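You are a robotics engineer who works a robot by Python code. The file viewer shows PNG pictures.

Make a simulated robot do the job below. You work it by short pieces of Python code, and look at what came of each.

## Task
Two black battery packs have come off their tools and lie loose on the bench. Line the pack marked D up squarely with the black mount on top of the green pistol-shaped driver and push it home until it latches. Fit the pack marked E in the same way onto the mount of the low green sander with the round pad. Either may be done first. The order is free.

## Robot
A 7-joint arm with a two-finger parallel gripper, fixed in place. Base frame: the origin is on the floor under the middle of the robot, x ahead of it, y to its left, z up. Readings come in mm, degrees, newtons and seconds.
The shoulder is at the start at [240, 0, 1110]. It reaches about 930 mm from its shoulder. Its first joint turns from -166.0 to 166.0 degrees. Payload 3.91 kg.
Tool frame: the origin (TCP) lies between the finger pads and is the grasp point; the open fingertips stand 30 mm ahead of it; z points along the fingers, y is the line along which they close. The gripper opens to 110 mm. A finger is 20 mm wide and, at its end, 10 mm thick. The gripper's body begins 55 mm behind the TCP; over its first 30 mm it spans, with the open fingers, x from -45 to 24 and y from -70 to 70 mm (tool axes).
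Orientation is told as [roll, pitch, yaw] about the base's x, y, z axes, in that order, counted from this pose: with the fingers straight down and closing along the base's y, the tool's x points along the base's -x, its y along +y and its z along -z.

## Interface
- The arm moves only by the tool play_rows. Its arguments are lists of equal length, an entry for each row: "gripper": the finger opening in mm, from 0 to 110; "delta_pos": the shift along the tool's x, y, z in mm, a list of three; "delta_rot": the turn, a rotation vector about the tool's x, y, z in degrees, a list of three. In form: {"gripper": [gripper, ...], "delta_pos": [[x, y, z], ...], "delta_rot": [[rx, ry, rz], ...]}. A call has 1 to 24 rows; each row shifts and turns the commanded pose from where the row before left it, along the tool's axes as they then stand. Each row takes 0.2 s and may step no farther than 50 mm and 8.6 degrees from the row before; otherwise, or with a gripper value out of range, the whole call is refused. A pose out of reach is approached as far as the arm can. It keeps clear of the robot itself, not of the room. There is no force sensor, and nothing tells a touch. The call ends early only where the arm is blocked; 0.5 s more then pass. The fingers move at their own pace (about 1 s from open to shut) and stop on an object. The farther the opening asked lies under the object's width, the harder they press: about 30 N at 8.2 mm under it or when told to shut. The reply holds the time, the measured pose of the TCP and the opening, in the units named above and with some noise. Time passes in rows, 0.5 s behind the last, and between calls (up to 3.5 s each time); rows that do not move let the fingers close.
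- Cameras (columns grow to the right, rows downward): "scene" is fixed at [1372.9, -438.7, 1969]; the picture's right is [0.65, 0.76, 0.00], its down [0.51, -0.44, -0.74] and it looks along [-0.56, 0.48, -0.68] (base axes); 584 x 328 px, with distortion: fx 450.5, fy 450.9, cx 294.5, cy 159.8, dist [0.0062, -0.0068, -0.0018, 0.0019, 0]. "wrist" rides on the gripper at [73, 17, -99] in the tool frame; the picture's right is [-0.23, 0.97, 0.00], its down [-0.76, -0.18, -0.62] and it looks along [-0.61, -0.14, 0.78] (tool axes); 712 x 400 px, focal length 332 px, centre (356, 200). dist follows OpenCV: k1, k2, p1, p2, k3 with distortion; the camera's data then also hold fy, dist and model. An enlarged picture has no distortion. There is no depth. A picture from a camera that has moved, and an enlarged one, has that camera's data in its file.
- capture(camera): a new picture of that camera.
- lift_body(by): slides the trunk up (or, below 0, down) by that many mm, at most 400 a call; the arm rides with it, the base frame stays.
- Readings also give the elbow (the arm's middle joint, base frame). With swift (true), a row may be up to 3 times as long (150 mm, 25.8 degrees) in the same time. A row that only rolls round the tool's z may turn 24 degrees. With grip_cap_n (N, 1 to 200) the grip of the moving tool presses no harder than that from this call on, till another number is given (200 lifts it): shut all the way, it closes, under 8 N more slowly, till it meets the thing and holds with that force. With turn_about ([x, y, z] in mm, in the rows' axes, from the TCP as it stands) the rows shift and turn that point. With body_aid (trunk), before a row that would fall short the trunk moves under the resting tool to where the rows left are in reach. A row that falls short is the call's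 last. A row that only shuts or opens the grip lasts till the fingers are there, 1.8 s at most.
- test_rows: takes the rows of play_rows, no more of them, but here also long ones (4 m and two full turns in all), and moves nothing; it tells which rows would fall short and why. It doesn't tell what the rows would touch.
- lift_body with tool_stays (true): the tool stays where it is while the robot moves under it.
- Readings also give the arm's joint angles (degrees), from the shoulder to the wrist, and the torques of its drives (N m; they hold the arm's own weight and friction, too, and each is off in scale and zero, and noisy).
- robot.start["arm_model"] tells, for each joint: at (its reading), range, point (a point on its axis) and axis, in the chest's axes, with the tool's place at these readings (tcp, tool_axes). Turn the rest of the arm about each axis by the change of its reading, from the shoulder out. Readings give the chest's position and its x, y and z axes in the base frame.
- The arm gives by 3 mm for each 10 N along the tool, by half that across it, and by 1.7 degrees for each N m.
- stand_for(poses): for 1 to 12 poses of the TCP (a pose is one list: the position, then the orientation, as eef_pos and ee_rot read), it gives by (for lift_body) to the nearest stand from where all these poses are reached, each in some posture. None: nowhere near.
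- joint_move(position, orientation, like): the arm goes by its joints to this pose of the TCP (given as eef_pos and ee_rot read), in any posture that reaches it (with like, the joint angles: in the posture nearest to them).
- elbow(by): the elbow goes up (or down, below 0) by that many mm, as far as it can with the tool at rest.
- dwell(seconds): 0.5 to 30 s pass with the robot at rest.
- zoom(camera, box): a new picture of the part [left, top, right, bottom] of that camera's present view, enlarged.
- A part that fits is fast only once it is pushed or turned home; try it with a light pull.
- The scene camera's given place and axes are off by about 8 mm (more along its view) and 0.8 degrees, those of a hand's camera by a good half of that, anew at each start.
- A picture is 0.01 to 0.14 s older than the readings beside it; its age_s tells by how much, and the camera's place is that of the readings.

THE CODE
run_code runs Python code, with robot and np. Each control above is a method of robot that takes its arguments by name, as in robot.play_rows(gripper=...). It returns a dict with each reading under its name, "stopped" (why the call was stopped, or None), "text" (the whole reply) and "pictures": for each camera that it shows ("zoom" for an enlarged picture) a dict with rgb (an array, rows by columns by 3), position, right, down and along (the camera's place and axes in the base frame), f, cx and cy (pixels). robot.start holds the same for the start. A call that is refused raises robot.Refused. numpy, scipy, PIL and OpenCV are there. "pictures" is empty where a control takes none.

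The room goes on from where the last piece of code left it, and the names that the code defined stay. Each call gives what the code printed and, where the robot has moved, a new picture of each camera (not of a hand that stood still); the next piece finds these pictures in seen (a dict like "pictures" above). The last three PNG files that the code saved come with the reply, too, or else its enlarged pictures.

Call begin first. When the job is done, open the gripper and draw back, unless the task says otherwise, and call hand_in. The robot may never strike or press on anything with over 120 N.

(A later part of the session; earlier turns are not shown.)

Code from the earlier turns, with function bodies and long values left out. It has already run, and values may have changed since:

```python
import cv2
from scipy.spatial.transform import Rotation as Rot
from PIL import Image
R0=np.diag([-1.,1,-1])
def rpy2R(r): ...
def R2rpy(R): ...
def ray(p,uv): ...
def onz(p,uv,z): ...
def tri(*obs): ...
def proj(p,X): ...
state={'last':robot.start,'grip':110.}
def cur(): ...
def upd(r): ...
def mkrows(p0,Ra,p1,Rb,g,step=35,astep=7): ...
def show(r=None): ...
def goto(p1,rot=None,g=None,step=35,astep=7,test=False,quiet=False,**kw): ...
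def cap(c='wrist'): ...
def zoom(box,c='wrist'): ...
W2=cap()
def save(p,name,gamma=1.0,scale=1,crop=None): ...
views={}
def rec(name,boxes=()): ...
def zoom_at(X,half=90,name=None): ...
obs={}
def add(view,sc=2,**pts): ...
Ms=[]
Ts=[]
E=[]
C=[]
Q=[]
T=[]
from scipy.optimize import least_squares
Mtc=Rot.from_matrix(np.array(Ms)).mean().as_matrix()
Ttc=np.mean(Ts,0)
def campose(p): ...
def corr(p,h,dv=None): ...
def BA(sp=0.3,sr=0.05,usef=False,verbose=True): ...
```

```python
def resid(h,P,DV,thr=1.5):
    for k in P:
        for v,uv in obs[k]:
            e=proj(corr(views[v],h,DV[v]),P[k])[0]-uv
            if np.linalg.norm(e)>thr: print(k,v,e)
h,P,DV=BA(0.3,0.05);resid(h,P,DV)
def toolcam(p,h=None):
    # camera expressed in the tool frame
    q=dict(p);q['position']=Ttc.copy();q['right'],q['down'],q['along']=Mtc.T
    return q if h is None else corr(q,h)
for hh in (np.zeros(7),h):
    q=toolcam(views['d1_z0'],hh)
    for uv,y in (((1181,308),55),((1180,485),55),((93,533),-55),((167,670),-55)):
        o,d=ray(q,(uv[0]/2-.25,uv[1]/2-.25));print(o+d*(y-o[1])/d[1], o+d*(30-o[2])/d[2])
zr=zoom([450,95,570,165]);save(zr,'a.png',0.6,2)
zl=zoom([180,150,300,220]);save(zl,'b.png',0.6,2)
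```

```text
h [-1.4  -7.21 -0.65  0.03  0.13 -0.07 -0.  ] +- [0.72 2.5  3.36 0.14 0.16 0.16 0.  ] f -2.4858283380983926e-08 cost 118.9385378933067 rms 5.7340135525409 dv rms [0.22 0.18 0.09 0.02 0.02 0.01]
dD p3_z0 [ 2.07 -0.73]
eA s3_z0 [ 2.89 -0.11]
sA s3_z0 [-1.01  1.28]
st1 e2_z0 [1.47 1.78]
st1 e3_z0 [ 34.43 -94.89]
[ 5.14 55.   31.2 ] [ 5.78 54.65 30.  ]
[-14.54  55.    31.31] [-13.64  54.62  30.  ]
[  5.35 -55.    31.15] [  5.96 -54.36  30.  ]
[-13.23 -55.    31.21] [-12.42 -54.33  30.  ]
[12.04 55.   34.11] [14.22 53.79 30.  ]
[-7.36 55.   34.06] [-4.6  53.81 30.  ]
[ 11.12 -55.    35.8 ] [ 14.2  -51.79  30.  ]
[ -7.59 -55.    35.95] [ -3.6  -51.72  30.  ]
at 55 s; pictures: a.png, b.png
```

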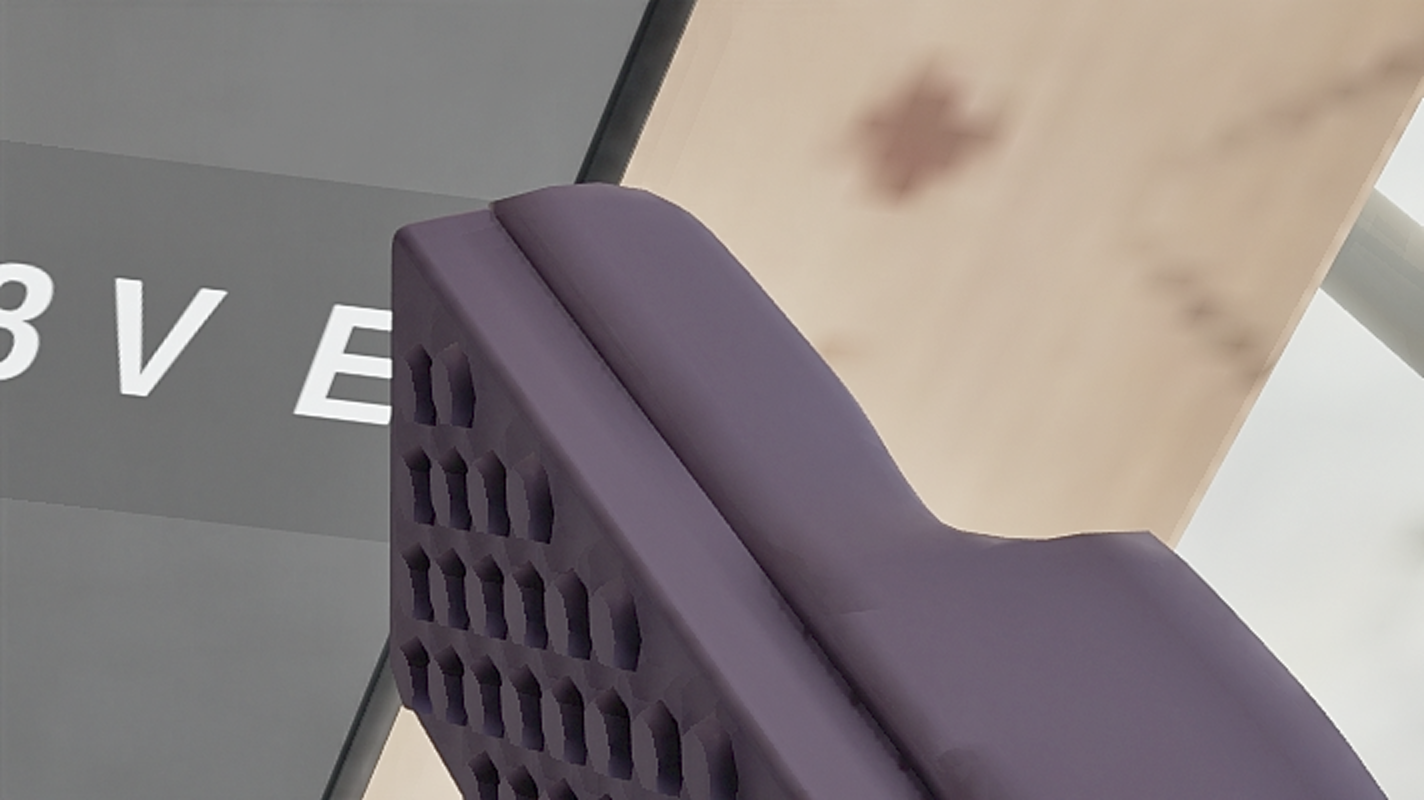

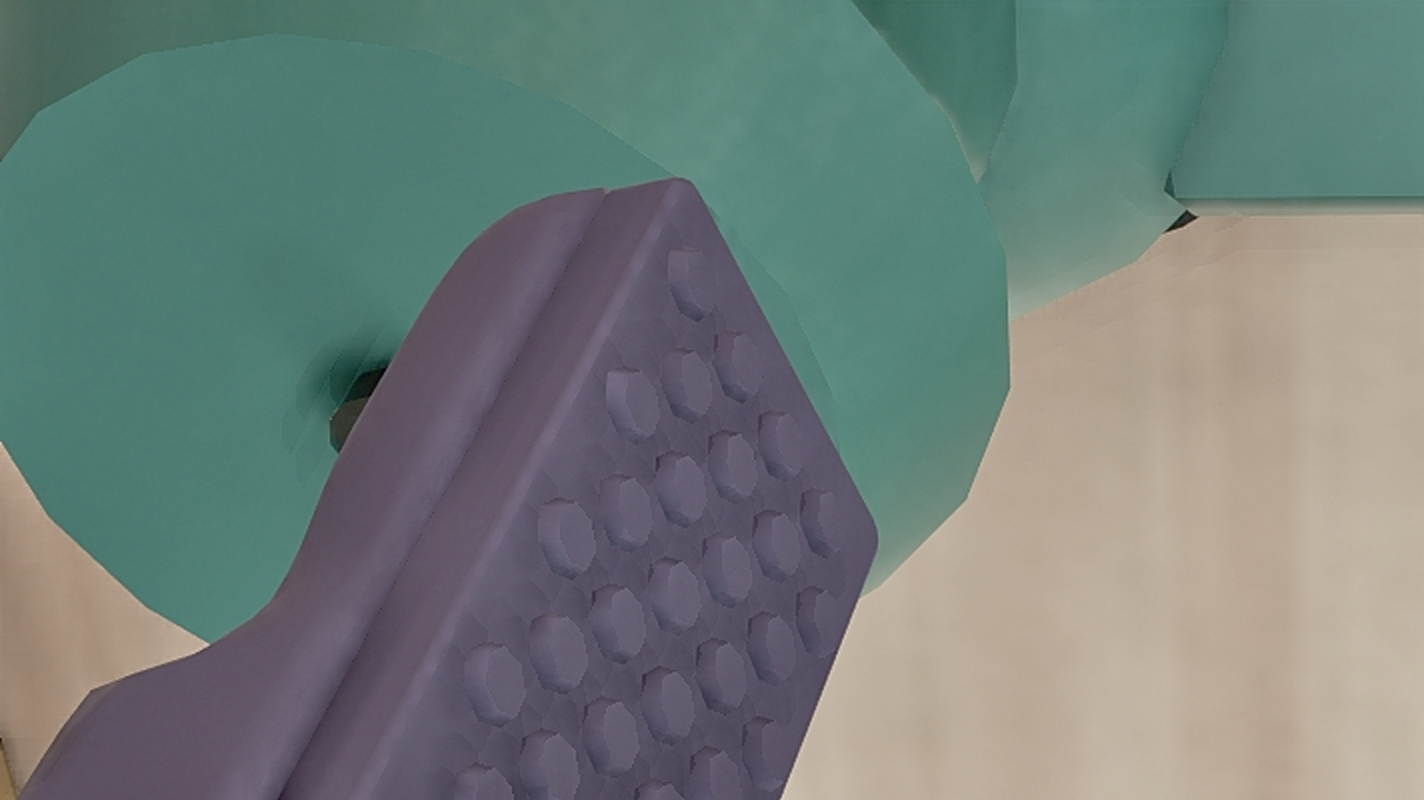

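```python
obs['st1']=[o for o in obs['st1'] if o[0]!='e3_z0']
zr['reading']=zl['reading']=dict(state['last']);views['fr']=zr;views['fl']=zl
goto([540,450,1130],[0,0,-110])
def Rt(yaw,pitch=0,roll=0): # yaw about vertical, then lean
    return Rot.from_euler('xyz',[roll,pitch,yaw],degrees=True).as_matrix()@R0
goto([450,540,1100],Rt(-40,0))
goto([440,560,1060],Rt(-40,-25),test=True)
goto([440,560,1060],Rt(-40,-25));upd(robot.dwell(seconds=0.5))
z=zoom_at([530,480,945],90,'t1');save(z,'a.png',0.6,2)
```

```text
t 58.5 pos [539.3, 451.1, 1130.3] rot [0.0, 0.1, -110.1] gap 109.9 
  q [-10.2, 107.7, -82.4, 87.8, -72.6, 97.9, 30.5] tau [0.06, 20.74, 6.65, -2.25, -0.2, -0.07, 0.1] elbow [572.5, 94.1, 1277.4] chest z 1161.2
t 61.1 pos [449.8, 540.1, 1102.0] rot [-0.5, 0.1, -40.1] gap 109.9 
  q [-27.9, 102.3, -82.7, 79.4, -78.7, 99.5, -30.8] tau [0.14, 22.89, 6.61, -0.79, -0.21, -0.18, 0.18] elbow [536.4, 194.4, 1236.4] chest z 1159.2
every row is in reach
t 62.3 pos [441.4, 560.4, 1058.1] rot [0.0, -25.0, -40.1] gap 109.9 
  q [-43.8, 105.5, -99.7, 68.2, -84.7, 108.6, -31.5] tau [0.19, 25.38, 5.12, -2.16, -0.56, 0.28, 0.17] elbow [467.9, 266.9, 1251.4] chest z 1160.5
at 63 s; pictures: scene, wrist, a.png
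```

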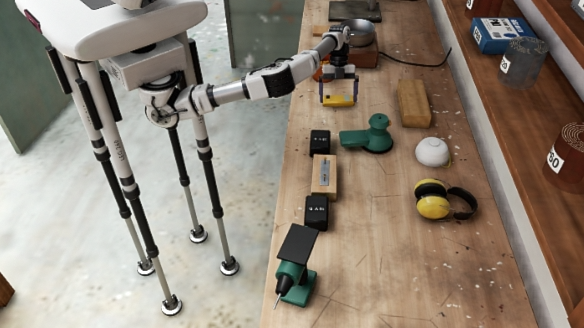

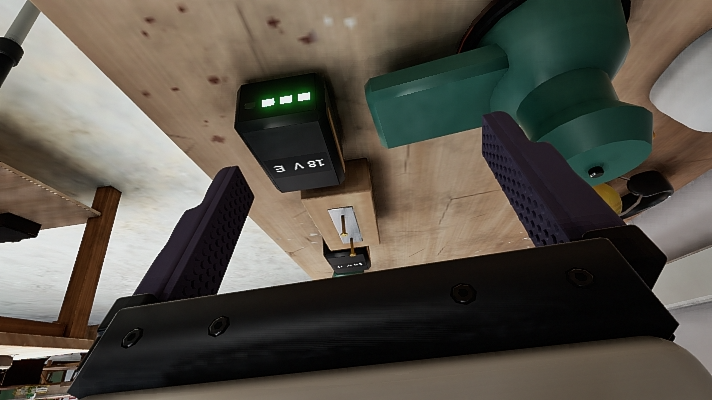

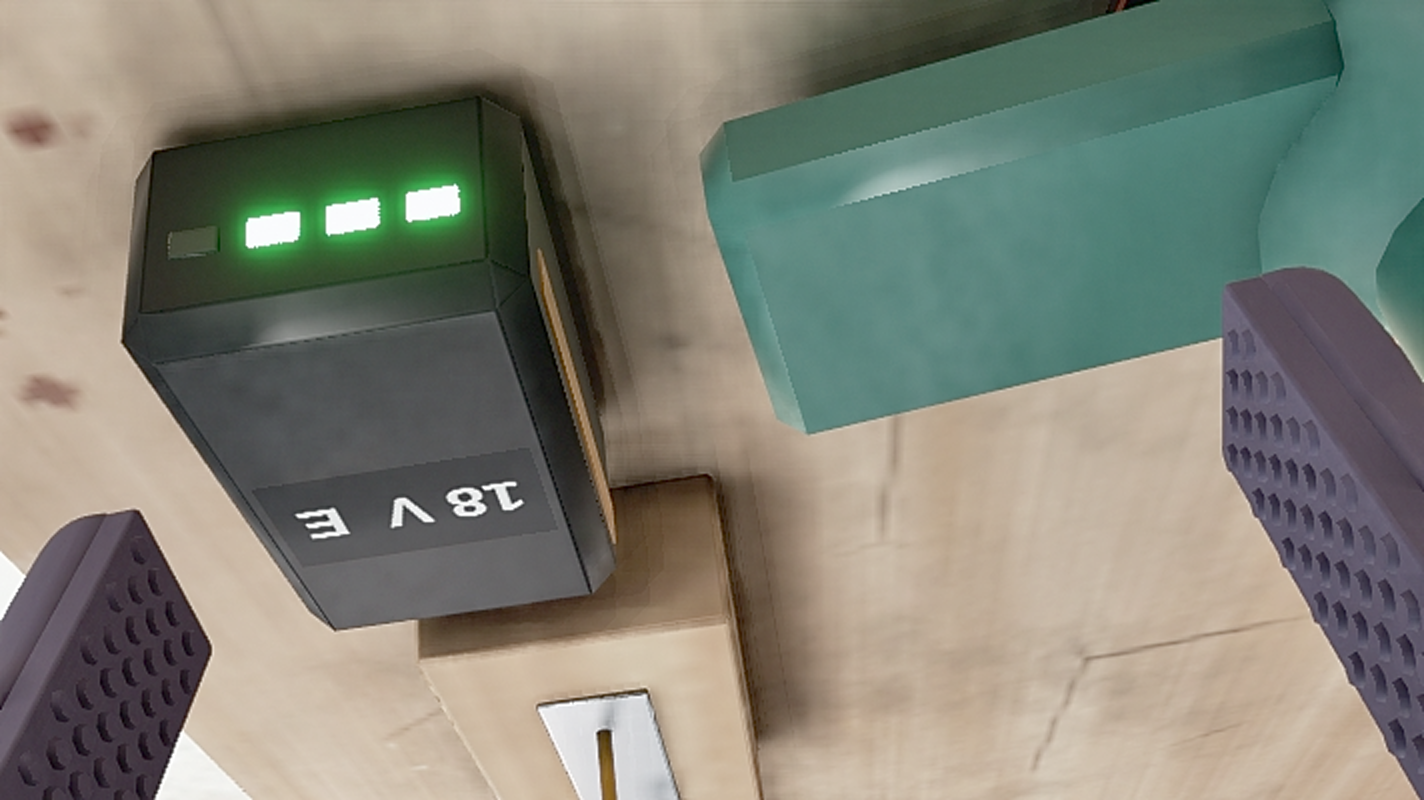

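```python
add('t1_z0',eA=(157,364),eB=(496,311),eC=(591,595),eD=(335,629),sB=(808,433),sD=(1339,76),st1=(49,390),st2=(31,129),pl1=(539,705),pl2=(648,692),cr=(1086,659))
add('e1_z0',pl1=(750,694),pl2=(866,682));add('e2_z0',pl1=(770,696),pl2=(889,687));add('e3_z0',pl1=(318,492),pl2=(373,605));add('s2_z0',pl1=(392,752),pl2=(487,745),st2=(28,155));add('e3_z0',st2=(1190,315))
goto([500,480,1110],Rt(-40,0))
goto([560,430,1080],Rt(-40,25),test=True)
goto([560,430,1080],Rt(-40,25));upd(robot.dwell(seconds=0.5))
z=zoom_at([530,460,945],110,'t2');save(z,'a.png',0.6,2)
```

```text
t 64.2 pos [498.5, 479.4, 1110.5] rot [0.2, -0.1, -39.9] gap 109.9 
  q [-15.8, 105.2, -82.7, 88.3, -75.1, 97.5, -34.1] tau [0.5, 21.02, 6.73, -1.57, -0.25, -0.15, 0.17] elbow [563.6, 126.9, 1260.5] chest z 1160.5
every row is in reach
t 65.6 pos [560.4, 430.1, 1079.3] rot [0.4, 25.0, -39.8] gap 109.9 
  q [1.6, 90.7, -75.5, 92.9, -70.4, 87.1, -46.5] tau [-0.79, 22.03, 6.67, -0.09, 0.23, -0.32, 0.2] elbow [605.6, 22.4, 1174.5] chest z 1160.5
at 66 s; pictures: scene, wrist, a.png
```

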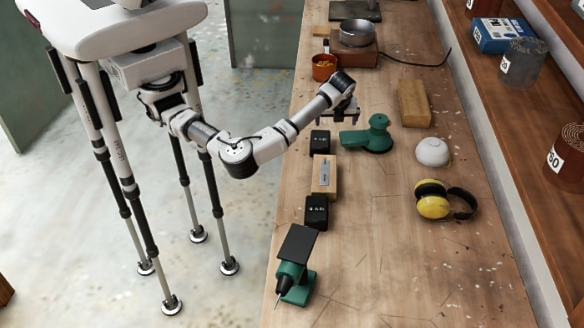

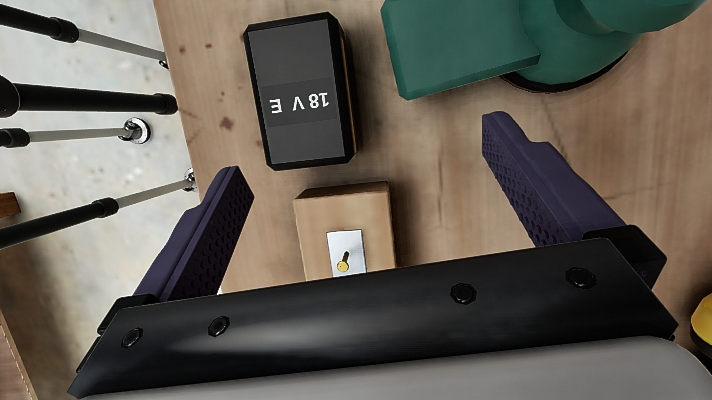

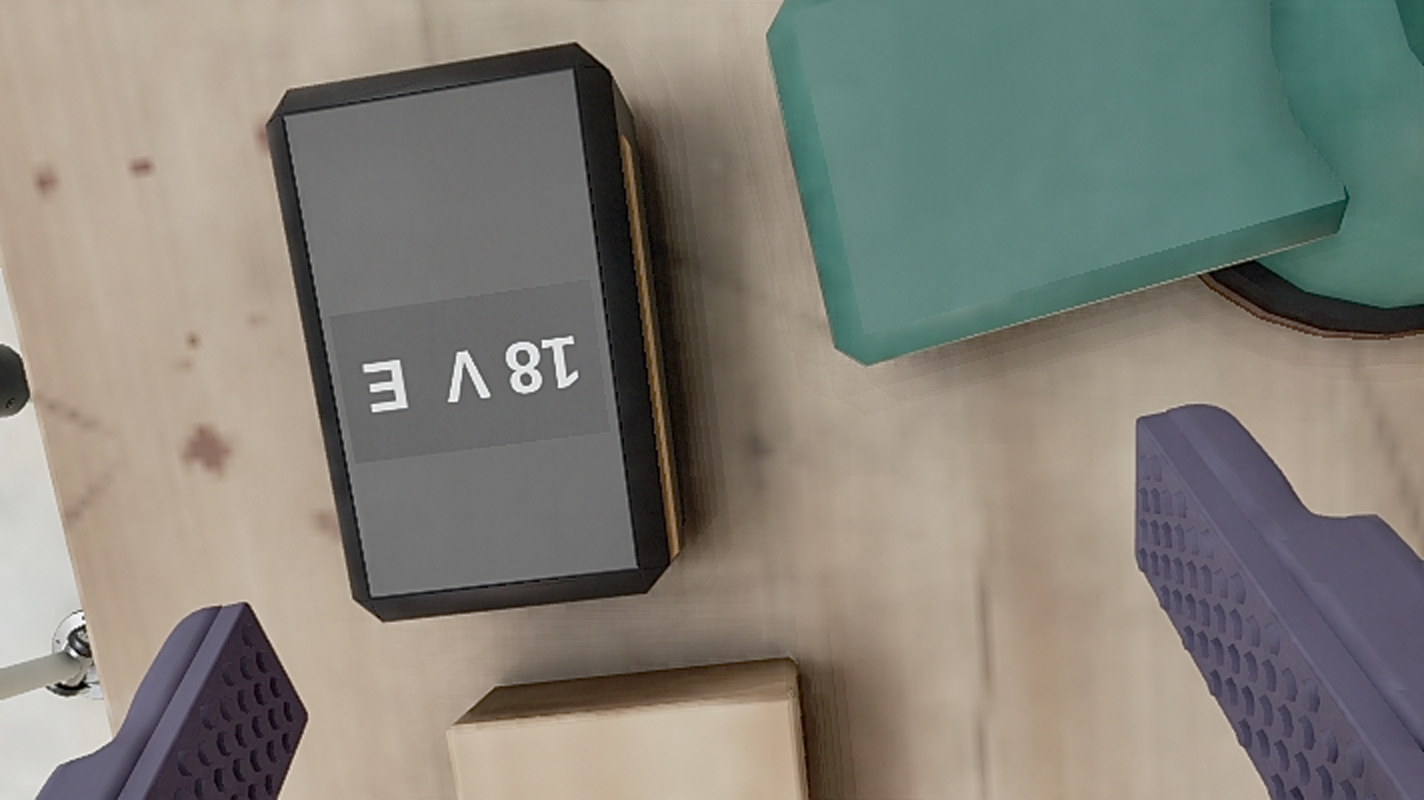

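```python
add('t2_z0',eA=(285,117),eB=(573,69),eC=(636,567),eD=(372,597),sB=(866,334),sC=(1347,198),st1=(207,450))
def rect(P,pre):
    A,B,C,D=[P[pre+k] for k in 'ABCD']
    c=(A+B+C+D)/4;l=((C-B)+(D-A))/2;w=((B-A)+(C-D))/2
    print(pre,'centre',c,'len %.1f wid %.1f'%(np.linalg.norm(l),np.linalg.norm(w)),'heading %.2f / %.2f'%(np.degrees(np.arctan2(l[1],l[0])),np.degrees(np.arctan2(w[1],w[0]))),'z',A[2].round(1),B[2].round(1),C[2].round(1),D[2].round(1))
    return c
for sp,sr in ((0.05,0.01),(0.3,0.05),(1,0.15)):
    h,P,DV=BA(sp,sr);resid(h,P,DV)
    for pre in ('pl','d','e','s'): rect(P,pre)
    print(P['st1'],P['st2'],P['w2'])
    q=toolcam(views['d1_z0'],h)
    for uv,y in (((1181,308),55),((1180,485),55),((93,533),-55),((167,670),-55)):
        o,d=ray(q,(uv[0]/2-.25,uv[1]/2-.25));print(o+d*(y-o[1])/d[1],end=' ')
    print()
```

```text
h [-0.9  -2.36 -9.   -0.18  0.01 -0.14 -0.  ] +- [0.39 0.49 0.58 0.08 0.08 0.08 0.  ] f -2.7574630369355538e-08 cost 213.4343715394595 rms 6.772992041459473 dv rms [0.02 0.09 0.01 0.01 0.   0.  ]
plA d1_z0 [-2.4  -0.81]
plA d2_z0 [ 5.98 -0.09]
plB W2_z0 [ 1.75 -0.58]
plD d2_z0 [4.85 0.24]
plD d3_z0 [ 1.21 -1.55]
dA p1_z0 [-1.77 -0.55]
dA p2_z0 [-1.23  1.16]
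dC p3_z0 [ 1.53 -0.33]
dD p1_z0 [-0.84 -1.33]
dD p3_z0 [ 2.9  -1.72]
eC t2_z0 [ 1.49 -0.58]
eD s3_z0 [ 1.88 -0.06]
eA e2_z0 [-0.42  1.63]
eA s3_z0 [ 3.38 -0.18]
eB e2_z0 [-0.73  1.89]
eB t2_z0 [ 1.35 -0.87]
sB s2_z0 [-0.93  1.63]
st2 t1_z0 [18.46  1.24]
st2 s2_z0 [ -0.07 -31.94]
st2 e3_z0 [  -0.07 -133.08]
pl centre [ 869.28   -3.04 1095.71] len 107.7 wid 69.5 heading -60.60 / 28.63 z 1096.8 1094.4 1095.1 1096.5
d centre [720.31 200.41 949.48] len 98.5 wid 59.9 heading -45.03 / 44.98 z 949.4 950.4 949.3 948.8
e centre [486.31 432.54 950.12] len 97.8 wid 59.6 heading -45.12 / 45.06 z 949.7 950.1 950.6 950.0
s centre [553.19 541.42 945.17] len 94.1 wid 61.1 heading 53.06 / -36.79 z 945.0 944.9 945.2 945.6
[434.6  364.67 899.77] [408.15 463.19 923.53] [671.53 123.85 900.32]
[13.57 55.   23.18] [-5.65 55.   23.1 ] [ 11.66 -55.    26.47] [ -7.14 -55.    26.54] 
h [-0.71 -2.18 -7.6  -0.04 -0.03 -0.07 -0.  ] +- [0.59 0.9  1.31 0.11 0.13 0.15 0.  ] f -4.4699275359267926e-08 cost 165.68140160211718 rms 6.705706784837496 dv rms [0.24 0.26 0.12 0.02 0.02 0.01]
dD p3_z0 [ 2.12 -0.72]
eA s3_z0 [ 3.05 -0.09]
st2 t1_z0 [18.6   1.23]
st2 s2_z0 [ -0.07 -32.75]
st2 e3_z0 [  -0.08 -133.44]
pl centre [ 868.48   -2.55 1096.42] len 106.7 wid 68.6 heading -60.71 / 28.96 z 1097.2 1095.4 1096.2 1096.8
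d centre [720.29 200.47 949.24] len 97.9 wid 59.5 heading -45.14 / 44.89 z 949.1 950.0 949.0 948.8
e centre [486.35 432.85 949.69] len 97.5 wid 59.4 heading -45.21 / 44.96 z 949.3 949.7 950.3 949.5
s centre [553.28 541.18 944.77] len 93.8 wid 60.8 heading 52.95 / -36.81 z 944.8 944.4 945.0 945.0
[434.65 365.26 899.22] [408.37 463.57 923.12] [671.3  123.25 898.17]
[12.73 55.   24.39] [-6.57 55.   24.44] [ 11.05 -55.    27.61] [ -7.71 -55.    27.68] 
h [-0.51 -2.84 -5.    0.07 -0.09  0.07 -0.  ] +- [0.87 1.64 2.81 0.14 0.21 0.24 0.  ] f -2.881267489328574e-08 cost 147.81932299125828 rms 6.6850285495591395 dv rms [0.3  0.34 0.38 0.04 0.04 0.06]
dD p3_z0 [ 1.63 -0.5 ]
eA s3_z0 [ 2.89 -0.25]
st2 t1_z0 [19.05  1.22]
st2 s2_z0 [ -0.08 -32.88]
st2 e3_z0 [  -0.08 -133.13]
pl centre [ 868.48   -2.56 1095.05] len 106.0 wid 68.1 heading -60.87 / 29.02 z 1095.6 1094.3 1095.0 1095.4
d centre [720.24 200.51 947.81] len 97.3 wid 59.2 heading -45.31 / 44.68 z 947.7 948.5 947.5 947.5
e centre [486.46 433.25 948.61] len 96.8 wid 58.9 heading -45.35 / 44.77 z 948.4 948.7 949.0 948.3
s centre [553.28 540.71 943.77] len 93.2 wid 60.5 heading 52.79 / -36.87 z 943.8 943.3 943.8 944.1
[434.92 366.42 898.44] [409.09 464.11 922.36] [671.25 123.52 896.23]
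[11.59 55.   27.2 ] [-7.88 55.   27.46] [ 10.44 -55.    30.11] [ -8.25 -55.    30.13]
at 66 s; pictures: none, as the robot has not moved
```

```python
obs.pop('st2')
h,P,DV=BA(0.5,0.08);resid(h,P,DV)
cP=rect(P,'pl');cD=rect(P,'d');cE=rect(P,'e');cS=rect(P,'s')
def V(n): return corr(views[n],h,DV.get(n,DV.get(n+'_z0')))
def px(uv,sc=2): return ((uv[0]+.5)/sc-.5,(uv[1]+.5)/sc-.5)
sEnd=(P['sA']+P['sB'])/2;a=np.radians(53.0);su=np.array([np.cos(a),np.sin(a),0]);sv=np.array([-np.sin(a),np.cos(a),0])
def sloc(X): d=X-sEnd;return np.array([d@su,d@sv,X[2]])
print('end',sEnd)
print('button',[sloc(x) if i==0 else x for i,x in enumerate(tri((V('s2_z0'),px((1274,245))),(V('t1'),(596,174))))])
zt=cS[2]
print('dome junction',sloc(onz(V('s1_z0'),px((905,521)),zt)),sloc(onz(V('s3_z0'),px((535,500)),zt)),sloc(onz(V('s2_z0'),px((912,170)),zt)),sloc(P['sC']),sloc(P['sD']))
# arm end face corners
for nm,o in dict(endtopA=[('e3s_z0',(1030,29)),('e3_z0',(1113,566))],sideTop=[('t1_z0',(733,181)),('s2_z0',(495,128))],sideBot=[('t1_z0',(724,122)),('s2_z0',(499,111))],sideTopB=[('s3_z0',(853,357)),('t2_z0',(868,364))]).items():
    X,e=tri(*[(V(v),px(uv)) for v,uv in o]);print(nm,sloc(X),e)
# pad outline on the bench
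pts=[onz(V('s1_z0'),px(uv),901) for uv in ((716,570),(725,520),(1050,408),(1085,437))]+[onz(V('s3_z0'),px(uv),901) for uv in ((360,213),(450,228),(540,292),(270,235))]+[onz(V('t2_z0'),px(uv),901) for uv in ((1245,313),(1350,339))]
pts=np.array([sloc(p) for p in pts])
s=least_squares(lambda x:np.linalg.norm(pts[:,:2]-x[:2],axis=1)-x[2],[140,0,60]);print('pad',s.x,s.fun)
# pack E body
a=np.radians(-45.15);eu=np.array([np.cos(a),np.sin(a),0]);ev=np.array([-np.sin(a),np.cos(a),0])
def eloc(X): d=X-cE;return np.array([d@eu,d@ev,d[2]])
for nm,o in dict(frontTopB=[('t1_z0',(487,259)),('s2_z0',(311,178))],frontBotB=[('t1_z0',(479,97)),('s2_z0',(340,132))],frontBotA=[('t1_z0',(155,152)),('s2_z0',(107,167))],sideTopB=[('t1_z0',(529,277)),('s2_z0',(345,205)),('t2_z0',(610,72))]).items():
    X,e=tri(*[(V(v),px(uv)) for v,uv in o]);print(nm,eloc(X),e)
```

```text
h [-0.69 -2.25 -6.75  0.02 -0.04  0.   -0.  ] +- [0.7  1.15 1.82 0.12 0.16 0.18 0.  ] f -3.6342749902935215e-08 cost 35.380608284907986 rms 0.6234836704701675 dv rms [0.27 0.29 0.22 0.03 0.03 0.03]
dD p3_z0 [ 1.91 -0.63]
eA s3_z0 [ 2.95 -0.18]
pl centre [ 868.43   -2.53 1096.17] len 106.4 wid 68.3 heading -60.79 / 29.03 z 1096.8 1095.3 1096.0 1096.5
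d centre [720.26 200.48 948.93] len 97.7 wid 59.4 heading -45.22 / 44.80 z 948.8 949.7 948.7 948.5
e centre [486.38 432.98 949.45] len 97.2 wid 59.2 heading -45.27 / 44.87 z 949.1 949.5 950.0 949.2
s centre [553.32 540.96 944.57] len 93.6 wid 60.6 heading 52.87 / -36.86 z 944.6 944.2 944.7 944.8
end [525.07 503.65 944.39]
button [array([ 129.26,   -0.07, 1021.45]), array([0.51, 0.51])]
dome junction [ 84.46   1.19 944.57] [ 84.22  -0.21 944.57] [ 85.16   3.42 944.57] [ 93.62 -30.58 944.71] [ 93.57  30.17 944.77]
endtopA [-194.64   17.31 1207.43] [0.12 0.12]
sideTop [ -0.34  35.08 937.77] [0.04 0.04]
sideBot [ -0.31  35.66 924.91] [0.14 0.14]
sideTopB [ -0.51 -36.07 939.15] [0.02 0.02]
pad [129.72   0.01  62.19] [-0.48  0.13  0.11 -0.03  0.08  0.68 -1.08 -0.19  0.75  0.03]
frontTopB [-53.94  29.93  -6.88] [0.28 0.28]
frontBotB [-54.62  29.82 -44.02] [0.14 0.14]
frontBotA [-54.68 -29.91 -43.79] [0.15 0.15]
sideTopB [-48.26  35.96  -6.21] [0.43 0.74 0.45]
at 66 s; pictures: none, as the robot has not moved
```

```python
pu=np.array([np.cos(np.radians(-60.85)),np.sin(np.radians(-60.85)),0]);pv=np.array([-pu[1],pu[0],0])
def ploc(X): d=X-cP;return np.array([d@pu,d@pv,X[2]])
for uv in ((353,56),(387,93),(302,106)): print('foot',ploc(onz(corr(W2,h),uv,908)))
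goto([560,400,1130],[0,0,-45.2])
goto([cD[0],cD[1],1100],[0,0,-45.2])
def fine(p,rot,n=3,tol=0.5,**kw):
    for i in range(n):
        p0,Ra=cur();Rb=rpy2R(rot) if np.shape(rot)==(3,) else rot
        if np.linalg.norm(p0-p)<tol and Rot.from_matrix(Ra.T@Rb).magnitude()<np.radians(0.25): break
        goto(p,rot,quiet=True,**kw)
    show()
goto([cD[0],cD[1],1000],[0,0,-45.2],g=100,step=25)
fine(np.array([cD[0],cD[1],1000]),[0,0,-45.2])
def draw(p,pts,name,gamma=0.6,sc=2,closed=True):
    a=(255*(p['rgb']/255.)**gamma).astype(np.uint8);a=cv2.resize(a,None,fx=sc,fy=sc,interpolation=cv2.INTER_CUBIC)
    for poly,col in pts:
        uv=(proj(p,np.array(poly))+.5)*sc-.5
        cv2.polylines(a,[np.round(uv*16).astype(np.int32)],closed,col,1,cv2.LINE_AA,4)
    Image.fromarray(a).save(name)
p=cap();draw(corr(p,h),[([P['d'+k] for k in 'ABCD'],(255,0,0))],'a.png')
```

```text
foot [-52.39 -37.25 908.  ]
foot [-52.36  35.55 908.  ]
foot [ 52.99 -34.34 908.  ]
t 67.3 pos [560.4, 399.7, 1129.6] rot [-0.4, 0.1, -45.1] gap 109.9 
  q [-1.8, 106.0, -79.1, 94.2, -72.7, 99.3, -35.8] tau [-0.51, 20.46, 6.44, -1.77, -0.08, -0.13, 0.13] elbow [585.6, 46.3, 1265.8] chest z 1160.4
t 69.4 pos [718.9, 201.5, 1099.4] rot [0.3, 0.0, -45.1] gap 109.9 
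  q [26.5, 103.4, -80.8, 94.9, -75.9, 97.4, -64.5] tau [-0.77, 20.9, 6.59, -1.64, -0.2, -0.08, 0.17] elbow [567.4, -122.7, 1247.8] chest z 1159.3
t 70.8 pos [721.6, 199.6, 999.0] rot [-0.3, -0.1, -45.1] gap 100.2 
  q [26.8, 96.4, -89.0, 98.3, -83.4, 90.4, -63.4] tau [-0.23, 21.61, 6.92, -0.52, -0.13, -0.16, 0.17] elbow [574.0, -131.3, 1203.5] chest z 1159.5
t 72.2 pos [719.2, 199.6, 1000.1] rot [0.2, 0.0, -45.1] gap 100.2 
  q [27.2, 96.4, -88.8, 99.1, -83.6, 89.9, -62.9] tau [-0.41, 20.25, 6.89, -0.16, -0.25, -0.19, 0.16] elbow [571.3, -132.4, 1203.4] chest z 1159.4
at 72 s; pictures: scene, wrist, a.png
```

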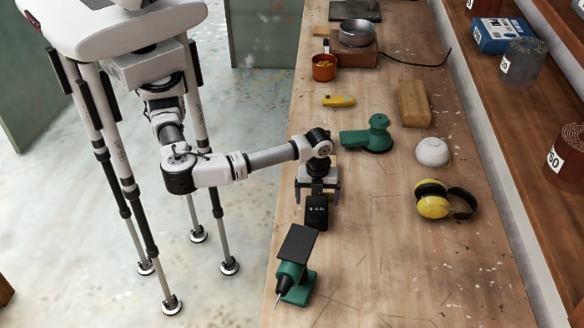

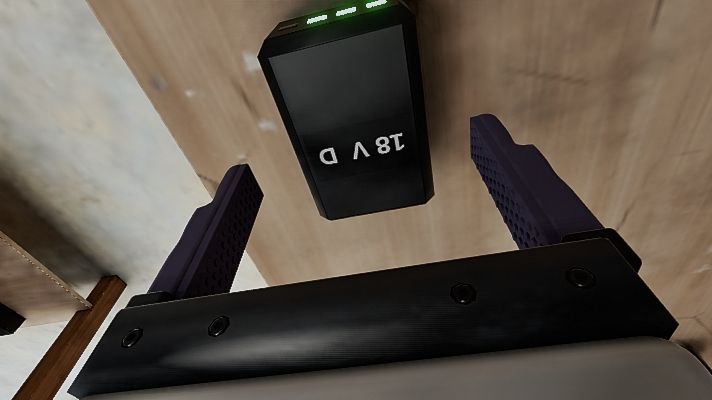

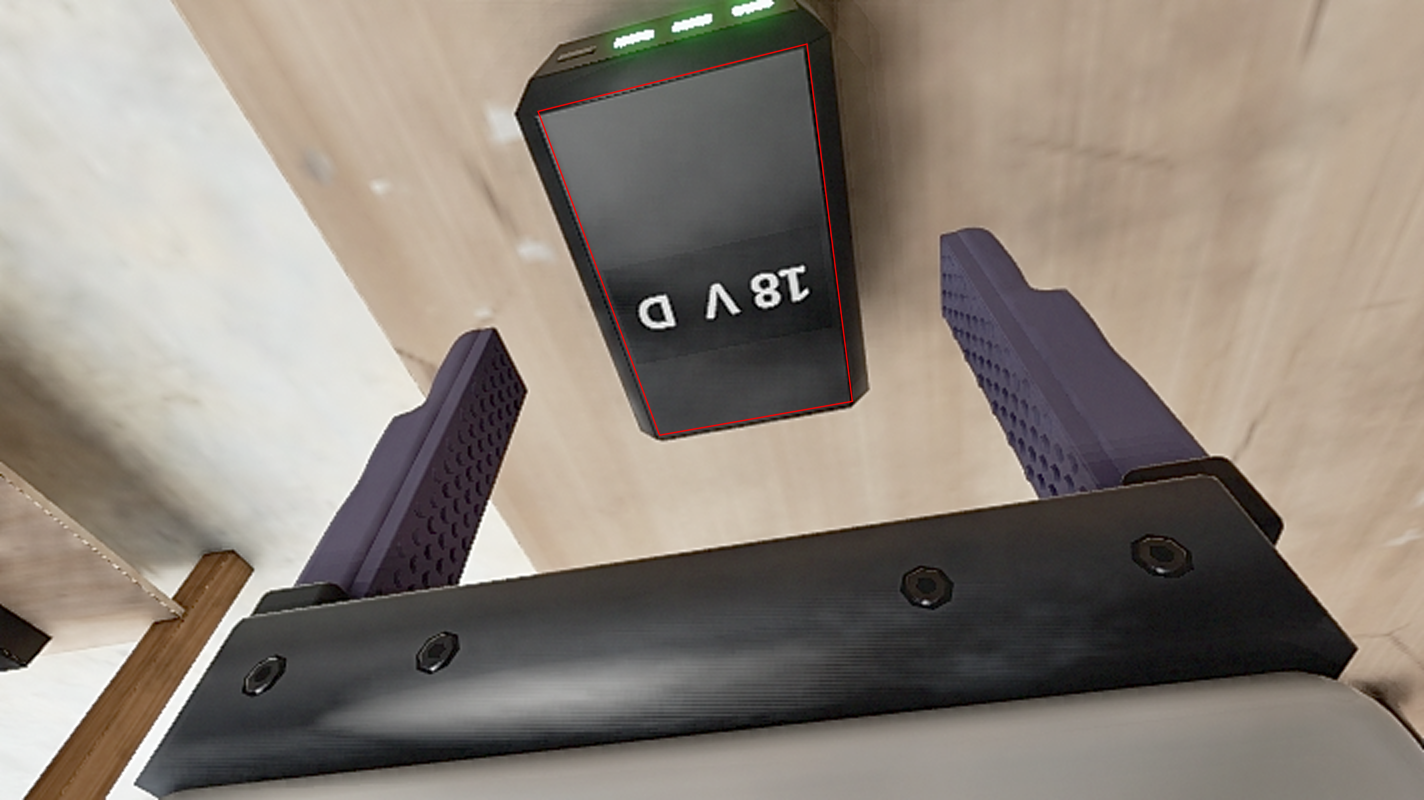

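```python
def cur():
    o,C=campose(cap());R=C@Mtc.T
    return o-R@Ttc,R
def show(r=None):
    r=r or state['last'];p,R=cur()
    print('t',r['t'],'pos',r['eef_pos'],'campos',p,R2rpy(R),'gap',r['finger_gap'],'\n  q',r['joint angles'],'tau',r['joint torques'])
def grip(g,n=1,**kw):
    state['grip']=g
    r=upd(robot.play_rows(gripper=[float(g)]*n,delta_pos=[[0,0,0]]*n,delta_rot=[[0,0,0]]*n,**kw));show();return r
show()
gD=np.array([cD[0],cD[1],940.])
goto(gD,[0,0,-45.2],step=15)
fine(gD,[0,0,-45.2],n=2)
```

```text
t 72.2 pos [719.2, 199.6, 1000.1] campos [ 719.57  200.19 1000.24] [  0.25  -0.03 -45.03] gap 100.2 
  q [27.2, 96.4, -88.8, 99.1, -83.6, 89.9, -62.9] tau [-0.41, 20.25, 6.89, -0.16, -0.25, -0.19, 0.16]
t 73.6 pos [719.7, 199.7, 938.6] campos [720.65 200.66 939.91] [  0.14   0.01 -44.97] gap 100.2 
  q [27.0, 92.3, -94.0, 99.5, -88.5, 85.5, -62.6] tau [-0.35, 20.67, 6.65, 0.5, -0.22, -0.17, 0.17]
t 74.8 pos [721.3, 199.8, 940.9] campos [721.63 200.88 938.58] [  0.14   0.42 -45.08] gap 100.2 
  q [26.9, 92.1, -93.9, 99.0, -88.2, 85.5, -63.0] tau [-0.52, 20.59, 7.2, 0.16, -0.05, -0.19, 0.1]
at 75 s; pictures: scene, wrist
```

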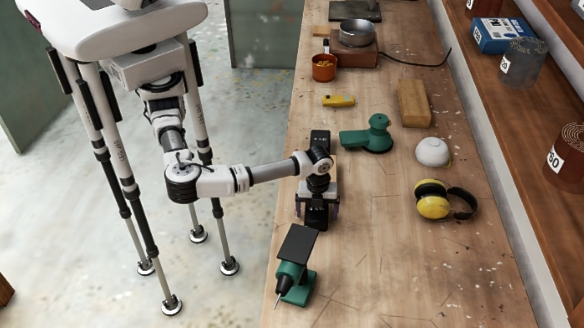

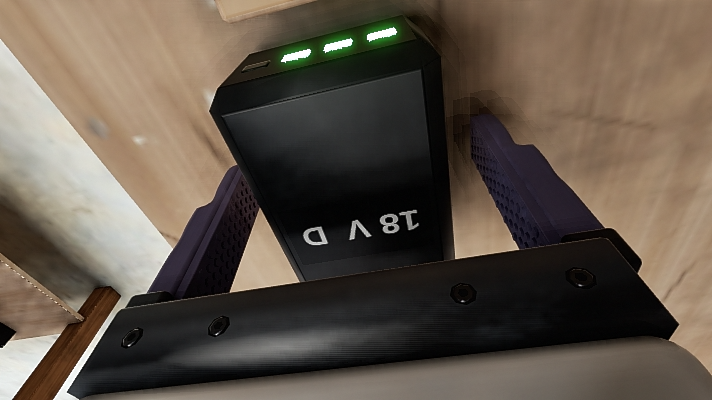

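```python
g0=cap();g0['reading']=dict(state['last'])
grip(78);grip(0)
g1=cap();g1['reading']=dict(state['last'])
draw(corr(g1,h),[([P['d'+k] for k in 'ABCD'],(255,0,0))],'a.png')
```

```text
t 75.6 pos [721.3, 199.7, 940.9] campos [721.74 200.85 938.64] [  0.16   0.45 -45.07] gap 77.9 
  q [27.0, 92.1, -93.9, 99.0, -88.2, 85.5, -63.0] tau [-0.7, 21.4, 6.76, 0.19, -0.16, -0.13, 0.12]
t 76.8 pos [721.2, 199.6, 941.0] campos [721.68 200.79 938.66] [  0.11   0.45 -45.07] gap 71.9 
  q [26.9, 92.1, -93.9, 99.0, -88.1, 85.5, -63.0] tau [-0.74, 20.69, 7.07, -0.16, -0.06, -0.1, 0.09]
at 77 s; pictures: scene, wrist, a.png
```

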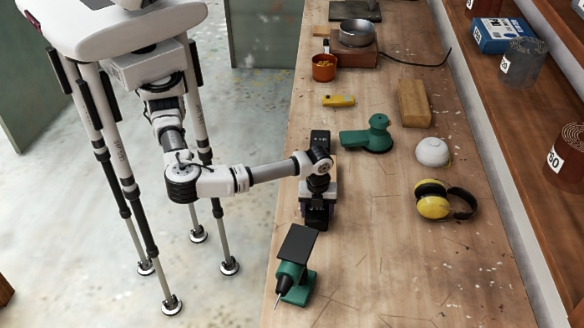

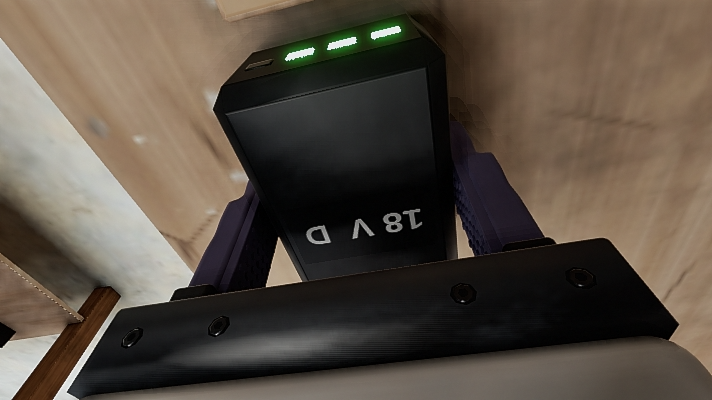

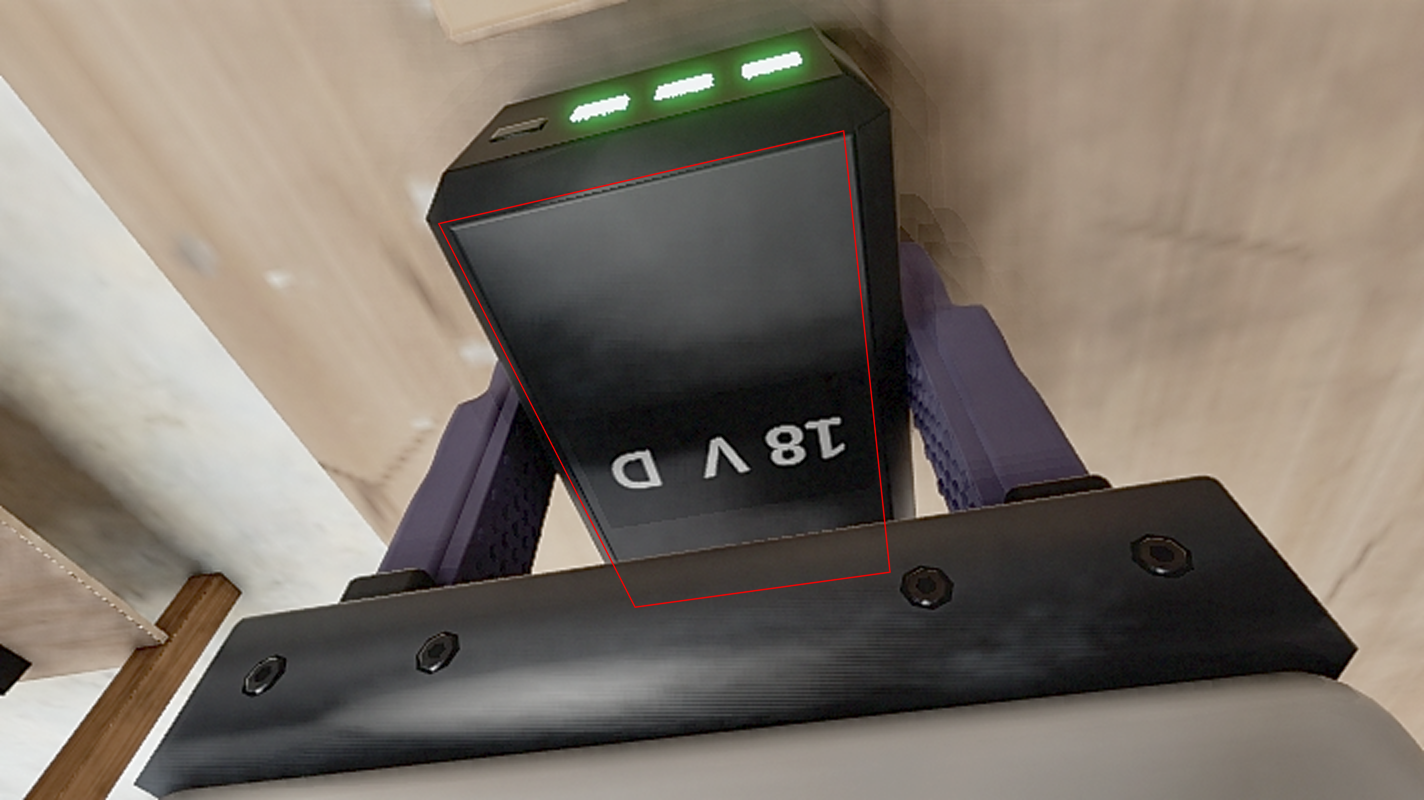

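```python
pg,Rg=cur()
goto(pg+[0,0,40],Rg,step=10)
goto([pg[0],pg[1],1175],[0,0,-45.2],step=25)
upd(robot.dwell(seconds=0.5))
g2=cap();g2['reading']=dict(state['last'])
gz=zoom([120,0,560,280]);save(gz,'a.png',0.5,2)
```

```text
t 78.0 pos [720.7, 199.8, 981.2] campos [721.34 201.62 981.36] [  0.09   0.37 -44.99] gap 71.9 
  q [26.9, 95.2, -90.5, 98.8, -84.6, 88.4, -63.2] tau [-0.21, 22.35, 8.63, -0.94, -0.06, -0.09, 0.11]
t 80.3 pos [720.5, 201.2, 1174.2] campos [ 720.54  201.   1174.44] [  0.22  -0.42 -45.44] gap 0.1 
  q [24.8, 109.5, -76.8, 88.7, -70.7, 102.9, -66.4] tau [0.14, 19.9, 6.07, -2.38, -0.22, -0.17, 0.12]
at 81 s; pictures: scene, wrist, a.png
```

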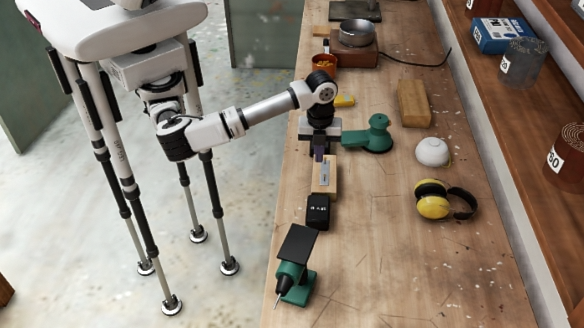

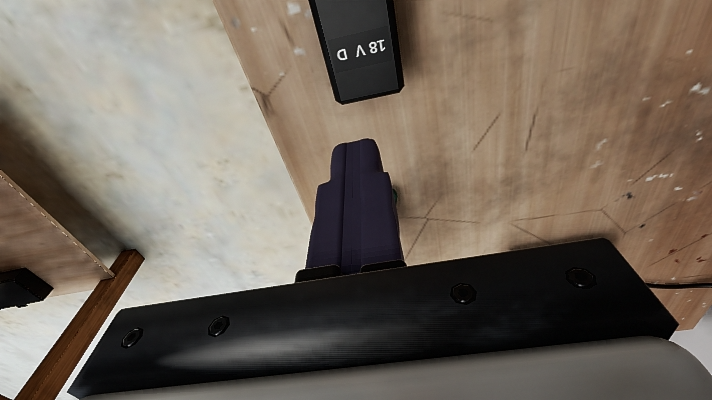

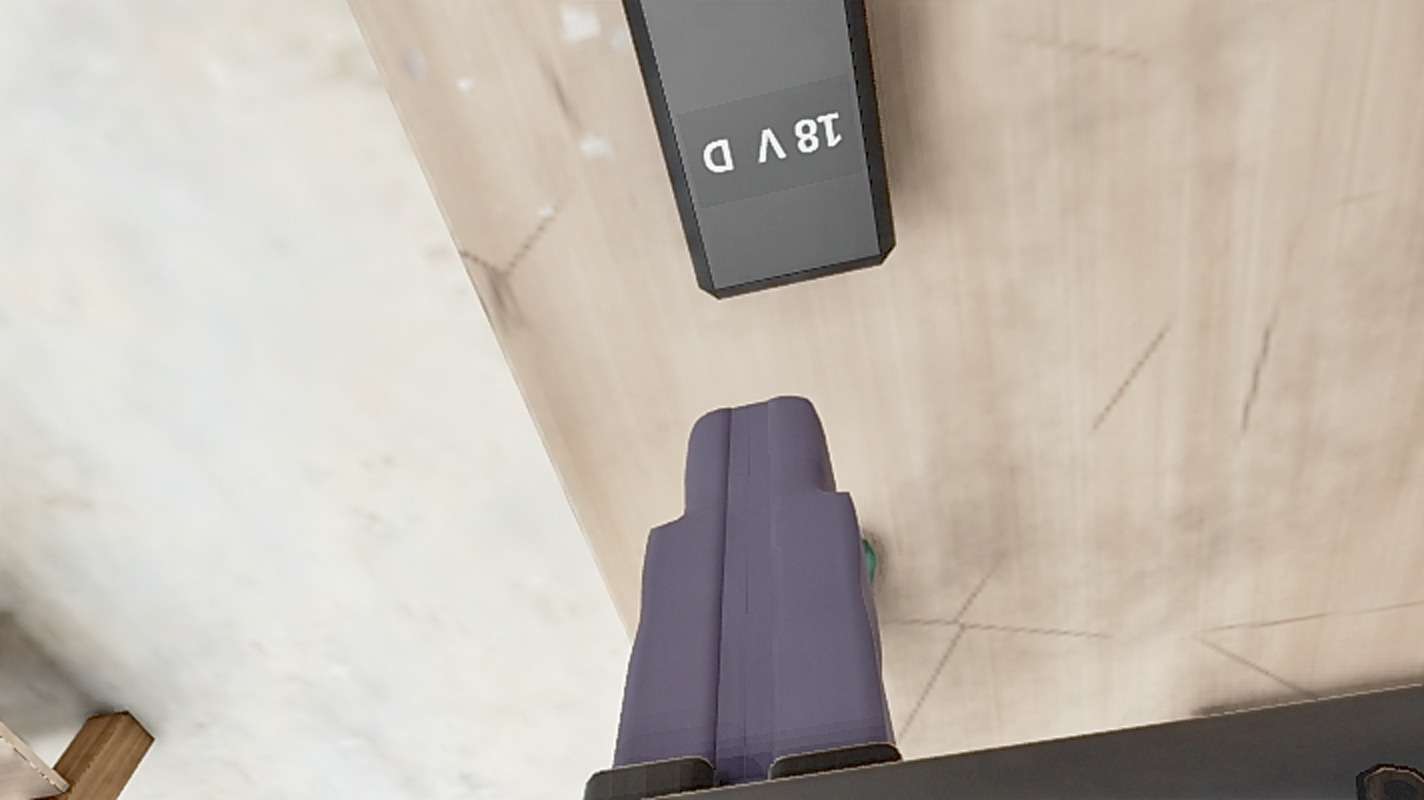

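```python
grip(100)
goto([712,208,1040],[0,0,-45.2])
upd(robot.dwell(seconds=0.5))
z=zoom_at(cD,115,'q1');draw(corr(z,h),[([P['d'+k] for k in 'ABCD'],(255,0,0))],'a.png',0.5)
```

```text
t 82.2 pos [720.6, 201.1, 1173.8] campos [ 720.71  200.9  1174.03] [  0.21  -0.4  -45.45] gap 99.7 
  q [24.9, 109.5, -76.8, 88.7, -70.7, 102.9, -66.3] tau [-0.6, 20.37, 6.31, -2.55, -0.18, -0.11, 0.09]
t 83.5 pos [711.6, 206.9, 1040.5] campos [ 710.39  207.76 1040.78] [ -0.28  -0.03 -45.32] gap 99.7 
  q [26.3, 100.0, -86.1, 98.7, -79.4, 92.5, -61.7] tau [-0.44, 20.94, 6.97, -1.84, -0.1, -0.18, 0.1]
at 84 s; pictures: scene, wrist, a.png
```

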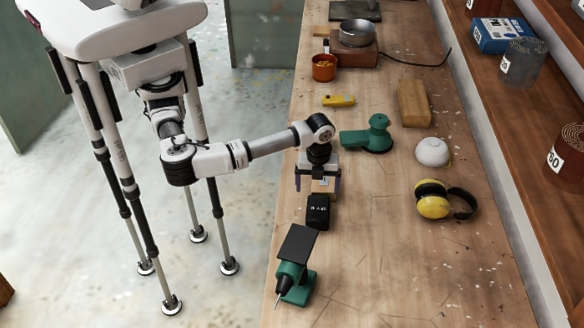

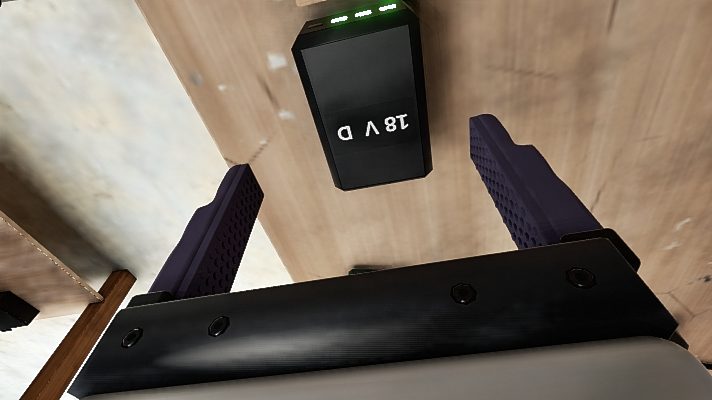

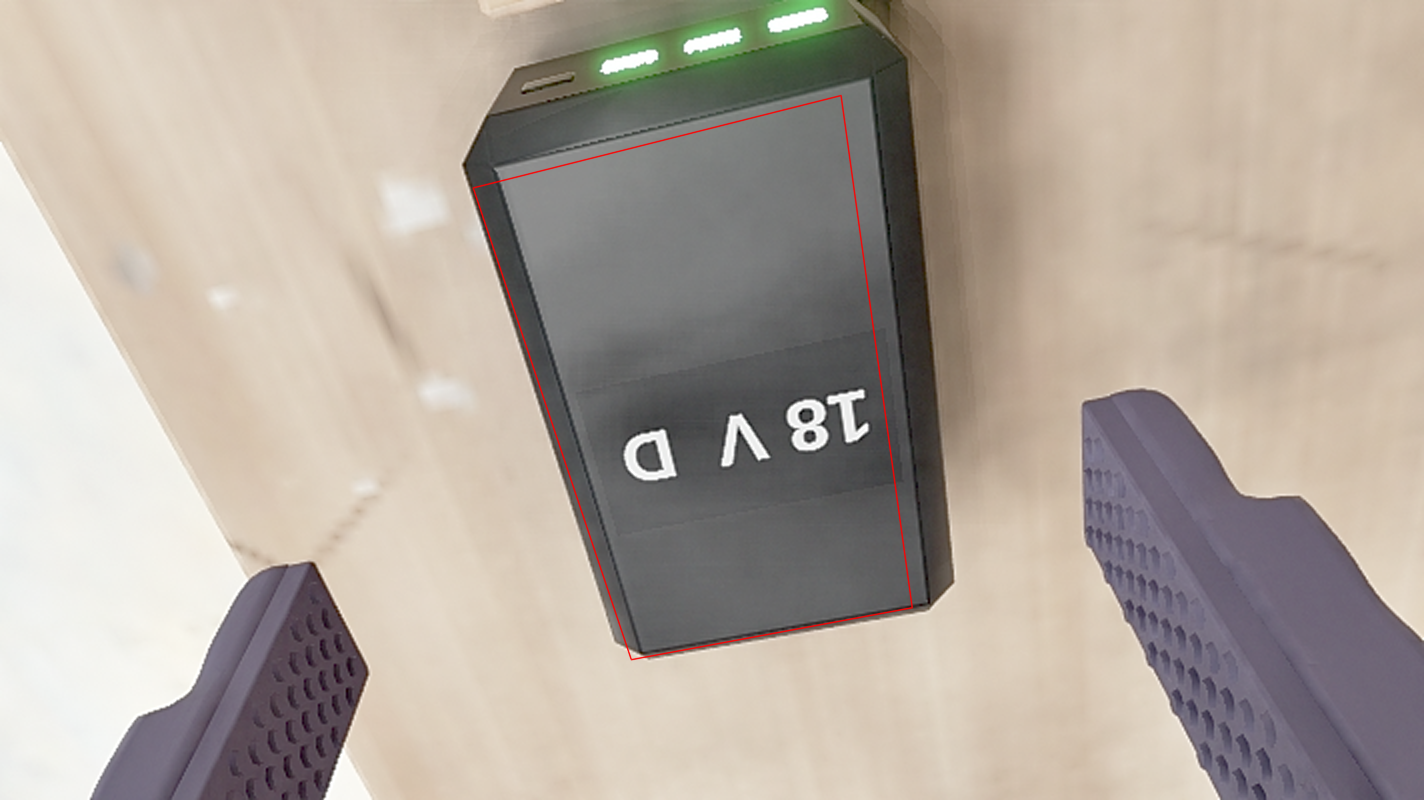

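```python
q=corr(views['q1_z0'],h)
Pq={'d'+k:onz(q,px(uv),949.2) for k,uv in zip('ABCD',((495,169),(870,79),(929,603),(643,653)))}
cD2=rect(Pq,'d')
yD=-46.0
gD=np.array([cD2[0],cD2[1],935.])
goto([gD[0],gD[1],990],[0,0,yD],step=25)
goto(gD,[0,0,yD],step=12)
grip(78);r=grip(0);print(r['text'])
r=upd(robot.dwell(seconds=1));show()
```

```text
d centre [722.16 204.16 949.2 ] len 98.1 wid 59.7 heading -45.98 / 43.97 z 949.2 949.2 949.2 949.2
t 85.1 pos [723.8, 203.3, 988.2] campos [723.44 202.39 988.49] [  0.17   0.18 -46.  ] gap 99.7 
  q [26.5, 96.3, -90.4, 98.3, -83.8, 88.5, -62.4] tau [-0.42, 21.42, 7.34, -0.25, -0.21, -0.21, 0.15]
t 86.5 pos [721.9, 206.5, 934.7] campos [721.26 206.21 934.25] [  0.09   0.07 -45.91] gap 99.7 
  q [26.0, 92.2, -94.5, 98.6, -88.5, 85.1, -61.7] tau [0.26, 20.66, 6.98, -0.04, -0.24, -0.18, 0.09]
t 87.2 pos [720.4, 206.2, 935.7] campos [721.56 205.97 935.55] [  0.19   0.05 -45.96] gap 77.6 
  q [26.0, 92.3, -94.4, 98.5, -88.4, 85.1, -61.7] tau [-0.48, 21.19, 6.85, 0.35, -0.16, -0.09, 0.17]
t 88.3 pos [720.3, 206.2, 935.7] campos [721.53 205.84 935.56] [  0.16   0.04 -45.96] gap 71.8 
  q [26.0, 92.3, -94.4, 98.5, -88.4, 85.1, -61.7] tau [0.07, 20.51, 7.09, 0.05, -0.31, -0.32, 0.21]
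t: 88.3
eef_pos: [720.3, 206.2, 935.7]
ee_rot: [0.0, 0.1, -45.9]
finger_gap: 71.8
joint angles: [26.0, 92.3, -94.4, 98.5, -88.4, 85.1, -61.7]
joint torques: [0.07, 20.51, 7.09, 0.05, -0.31, -0.32, 0.21]
elbow: [581.5, -125.4, 1171.1]
joints allow a turn about the tool's z of: [230.0, -110.0]
trunk travel left (down, up): [-675.0, 7.0]
chest position: [140.5, -0.5, 1156.0]
chest axes: [[1.0, 0.0, 0.0], [0.0, 1.0, 0.0], [0.0, 0.0, 1.0]]
t 89.3 pos [720.3, 206.1, 935.7] campos [721.58 205.89 935.57] [  0.12   0.04 -45.96] gap 71.8 
  q [26.0, 92.3, -94.4, 98.5, -88.3, 85.2, -61.8] tau [-0.21, 20.65, 7.11, 0.34, -0.27, -0.21, 0.14]
at 89 s; pictures: scene, wrist
```

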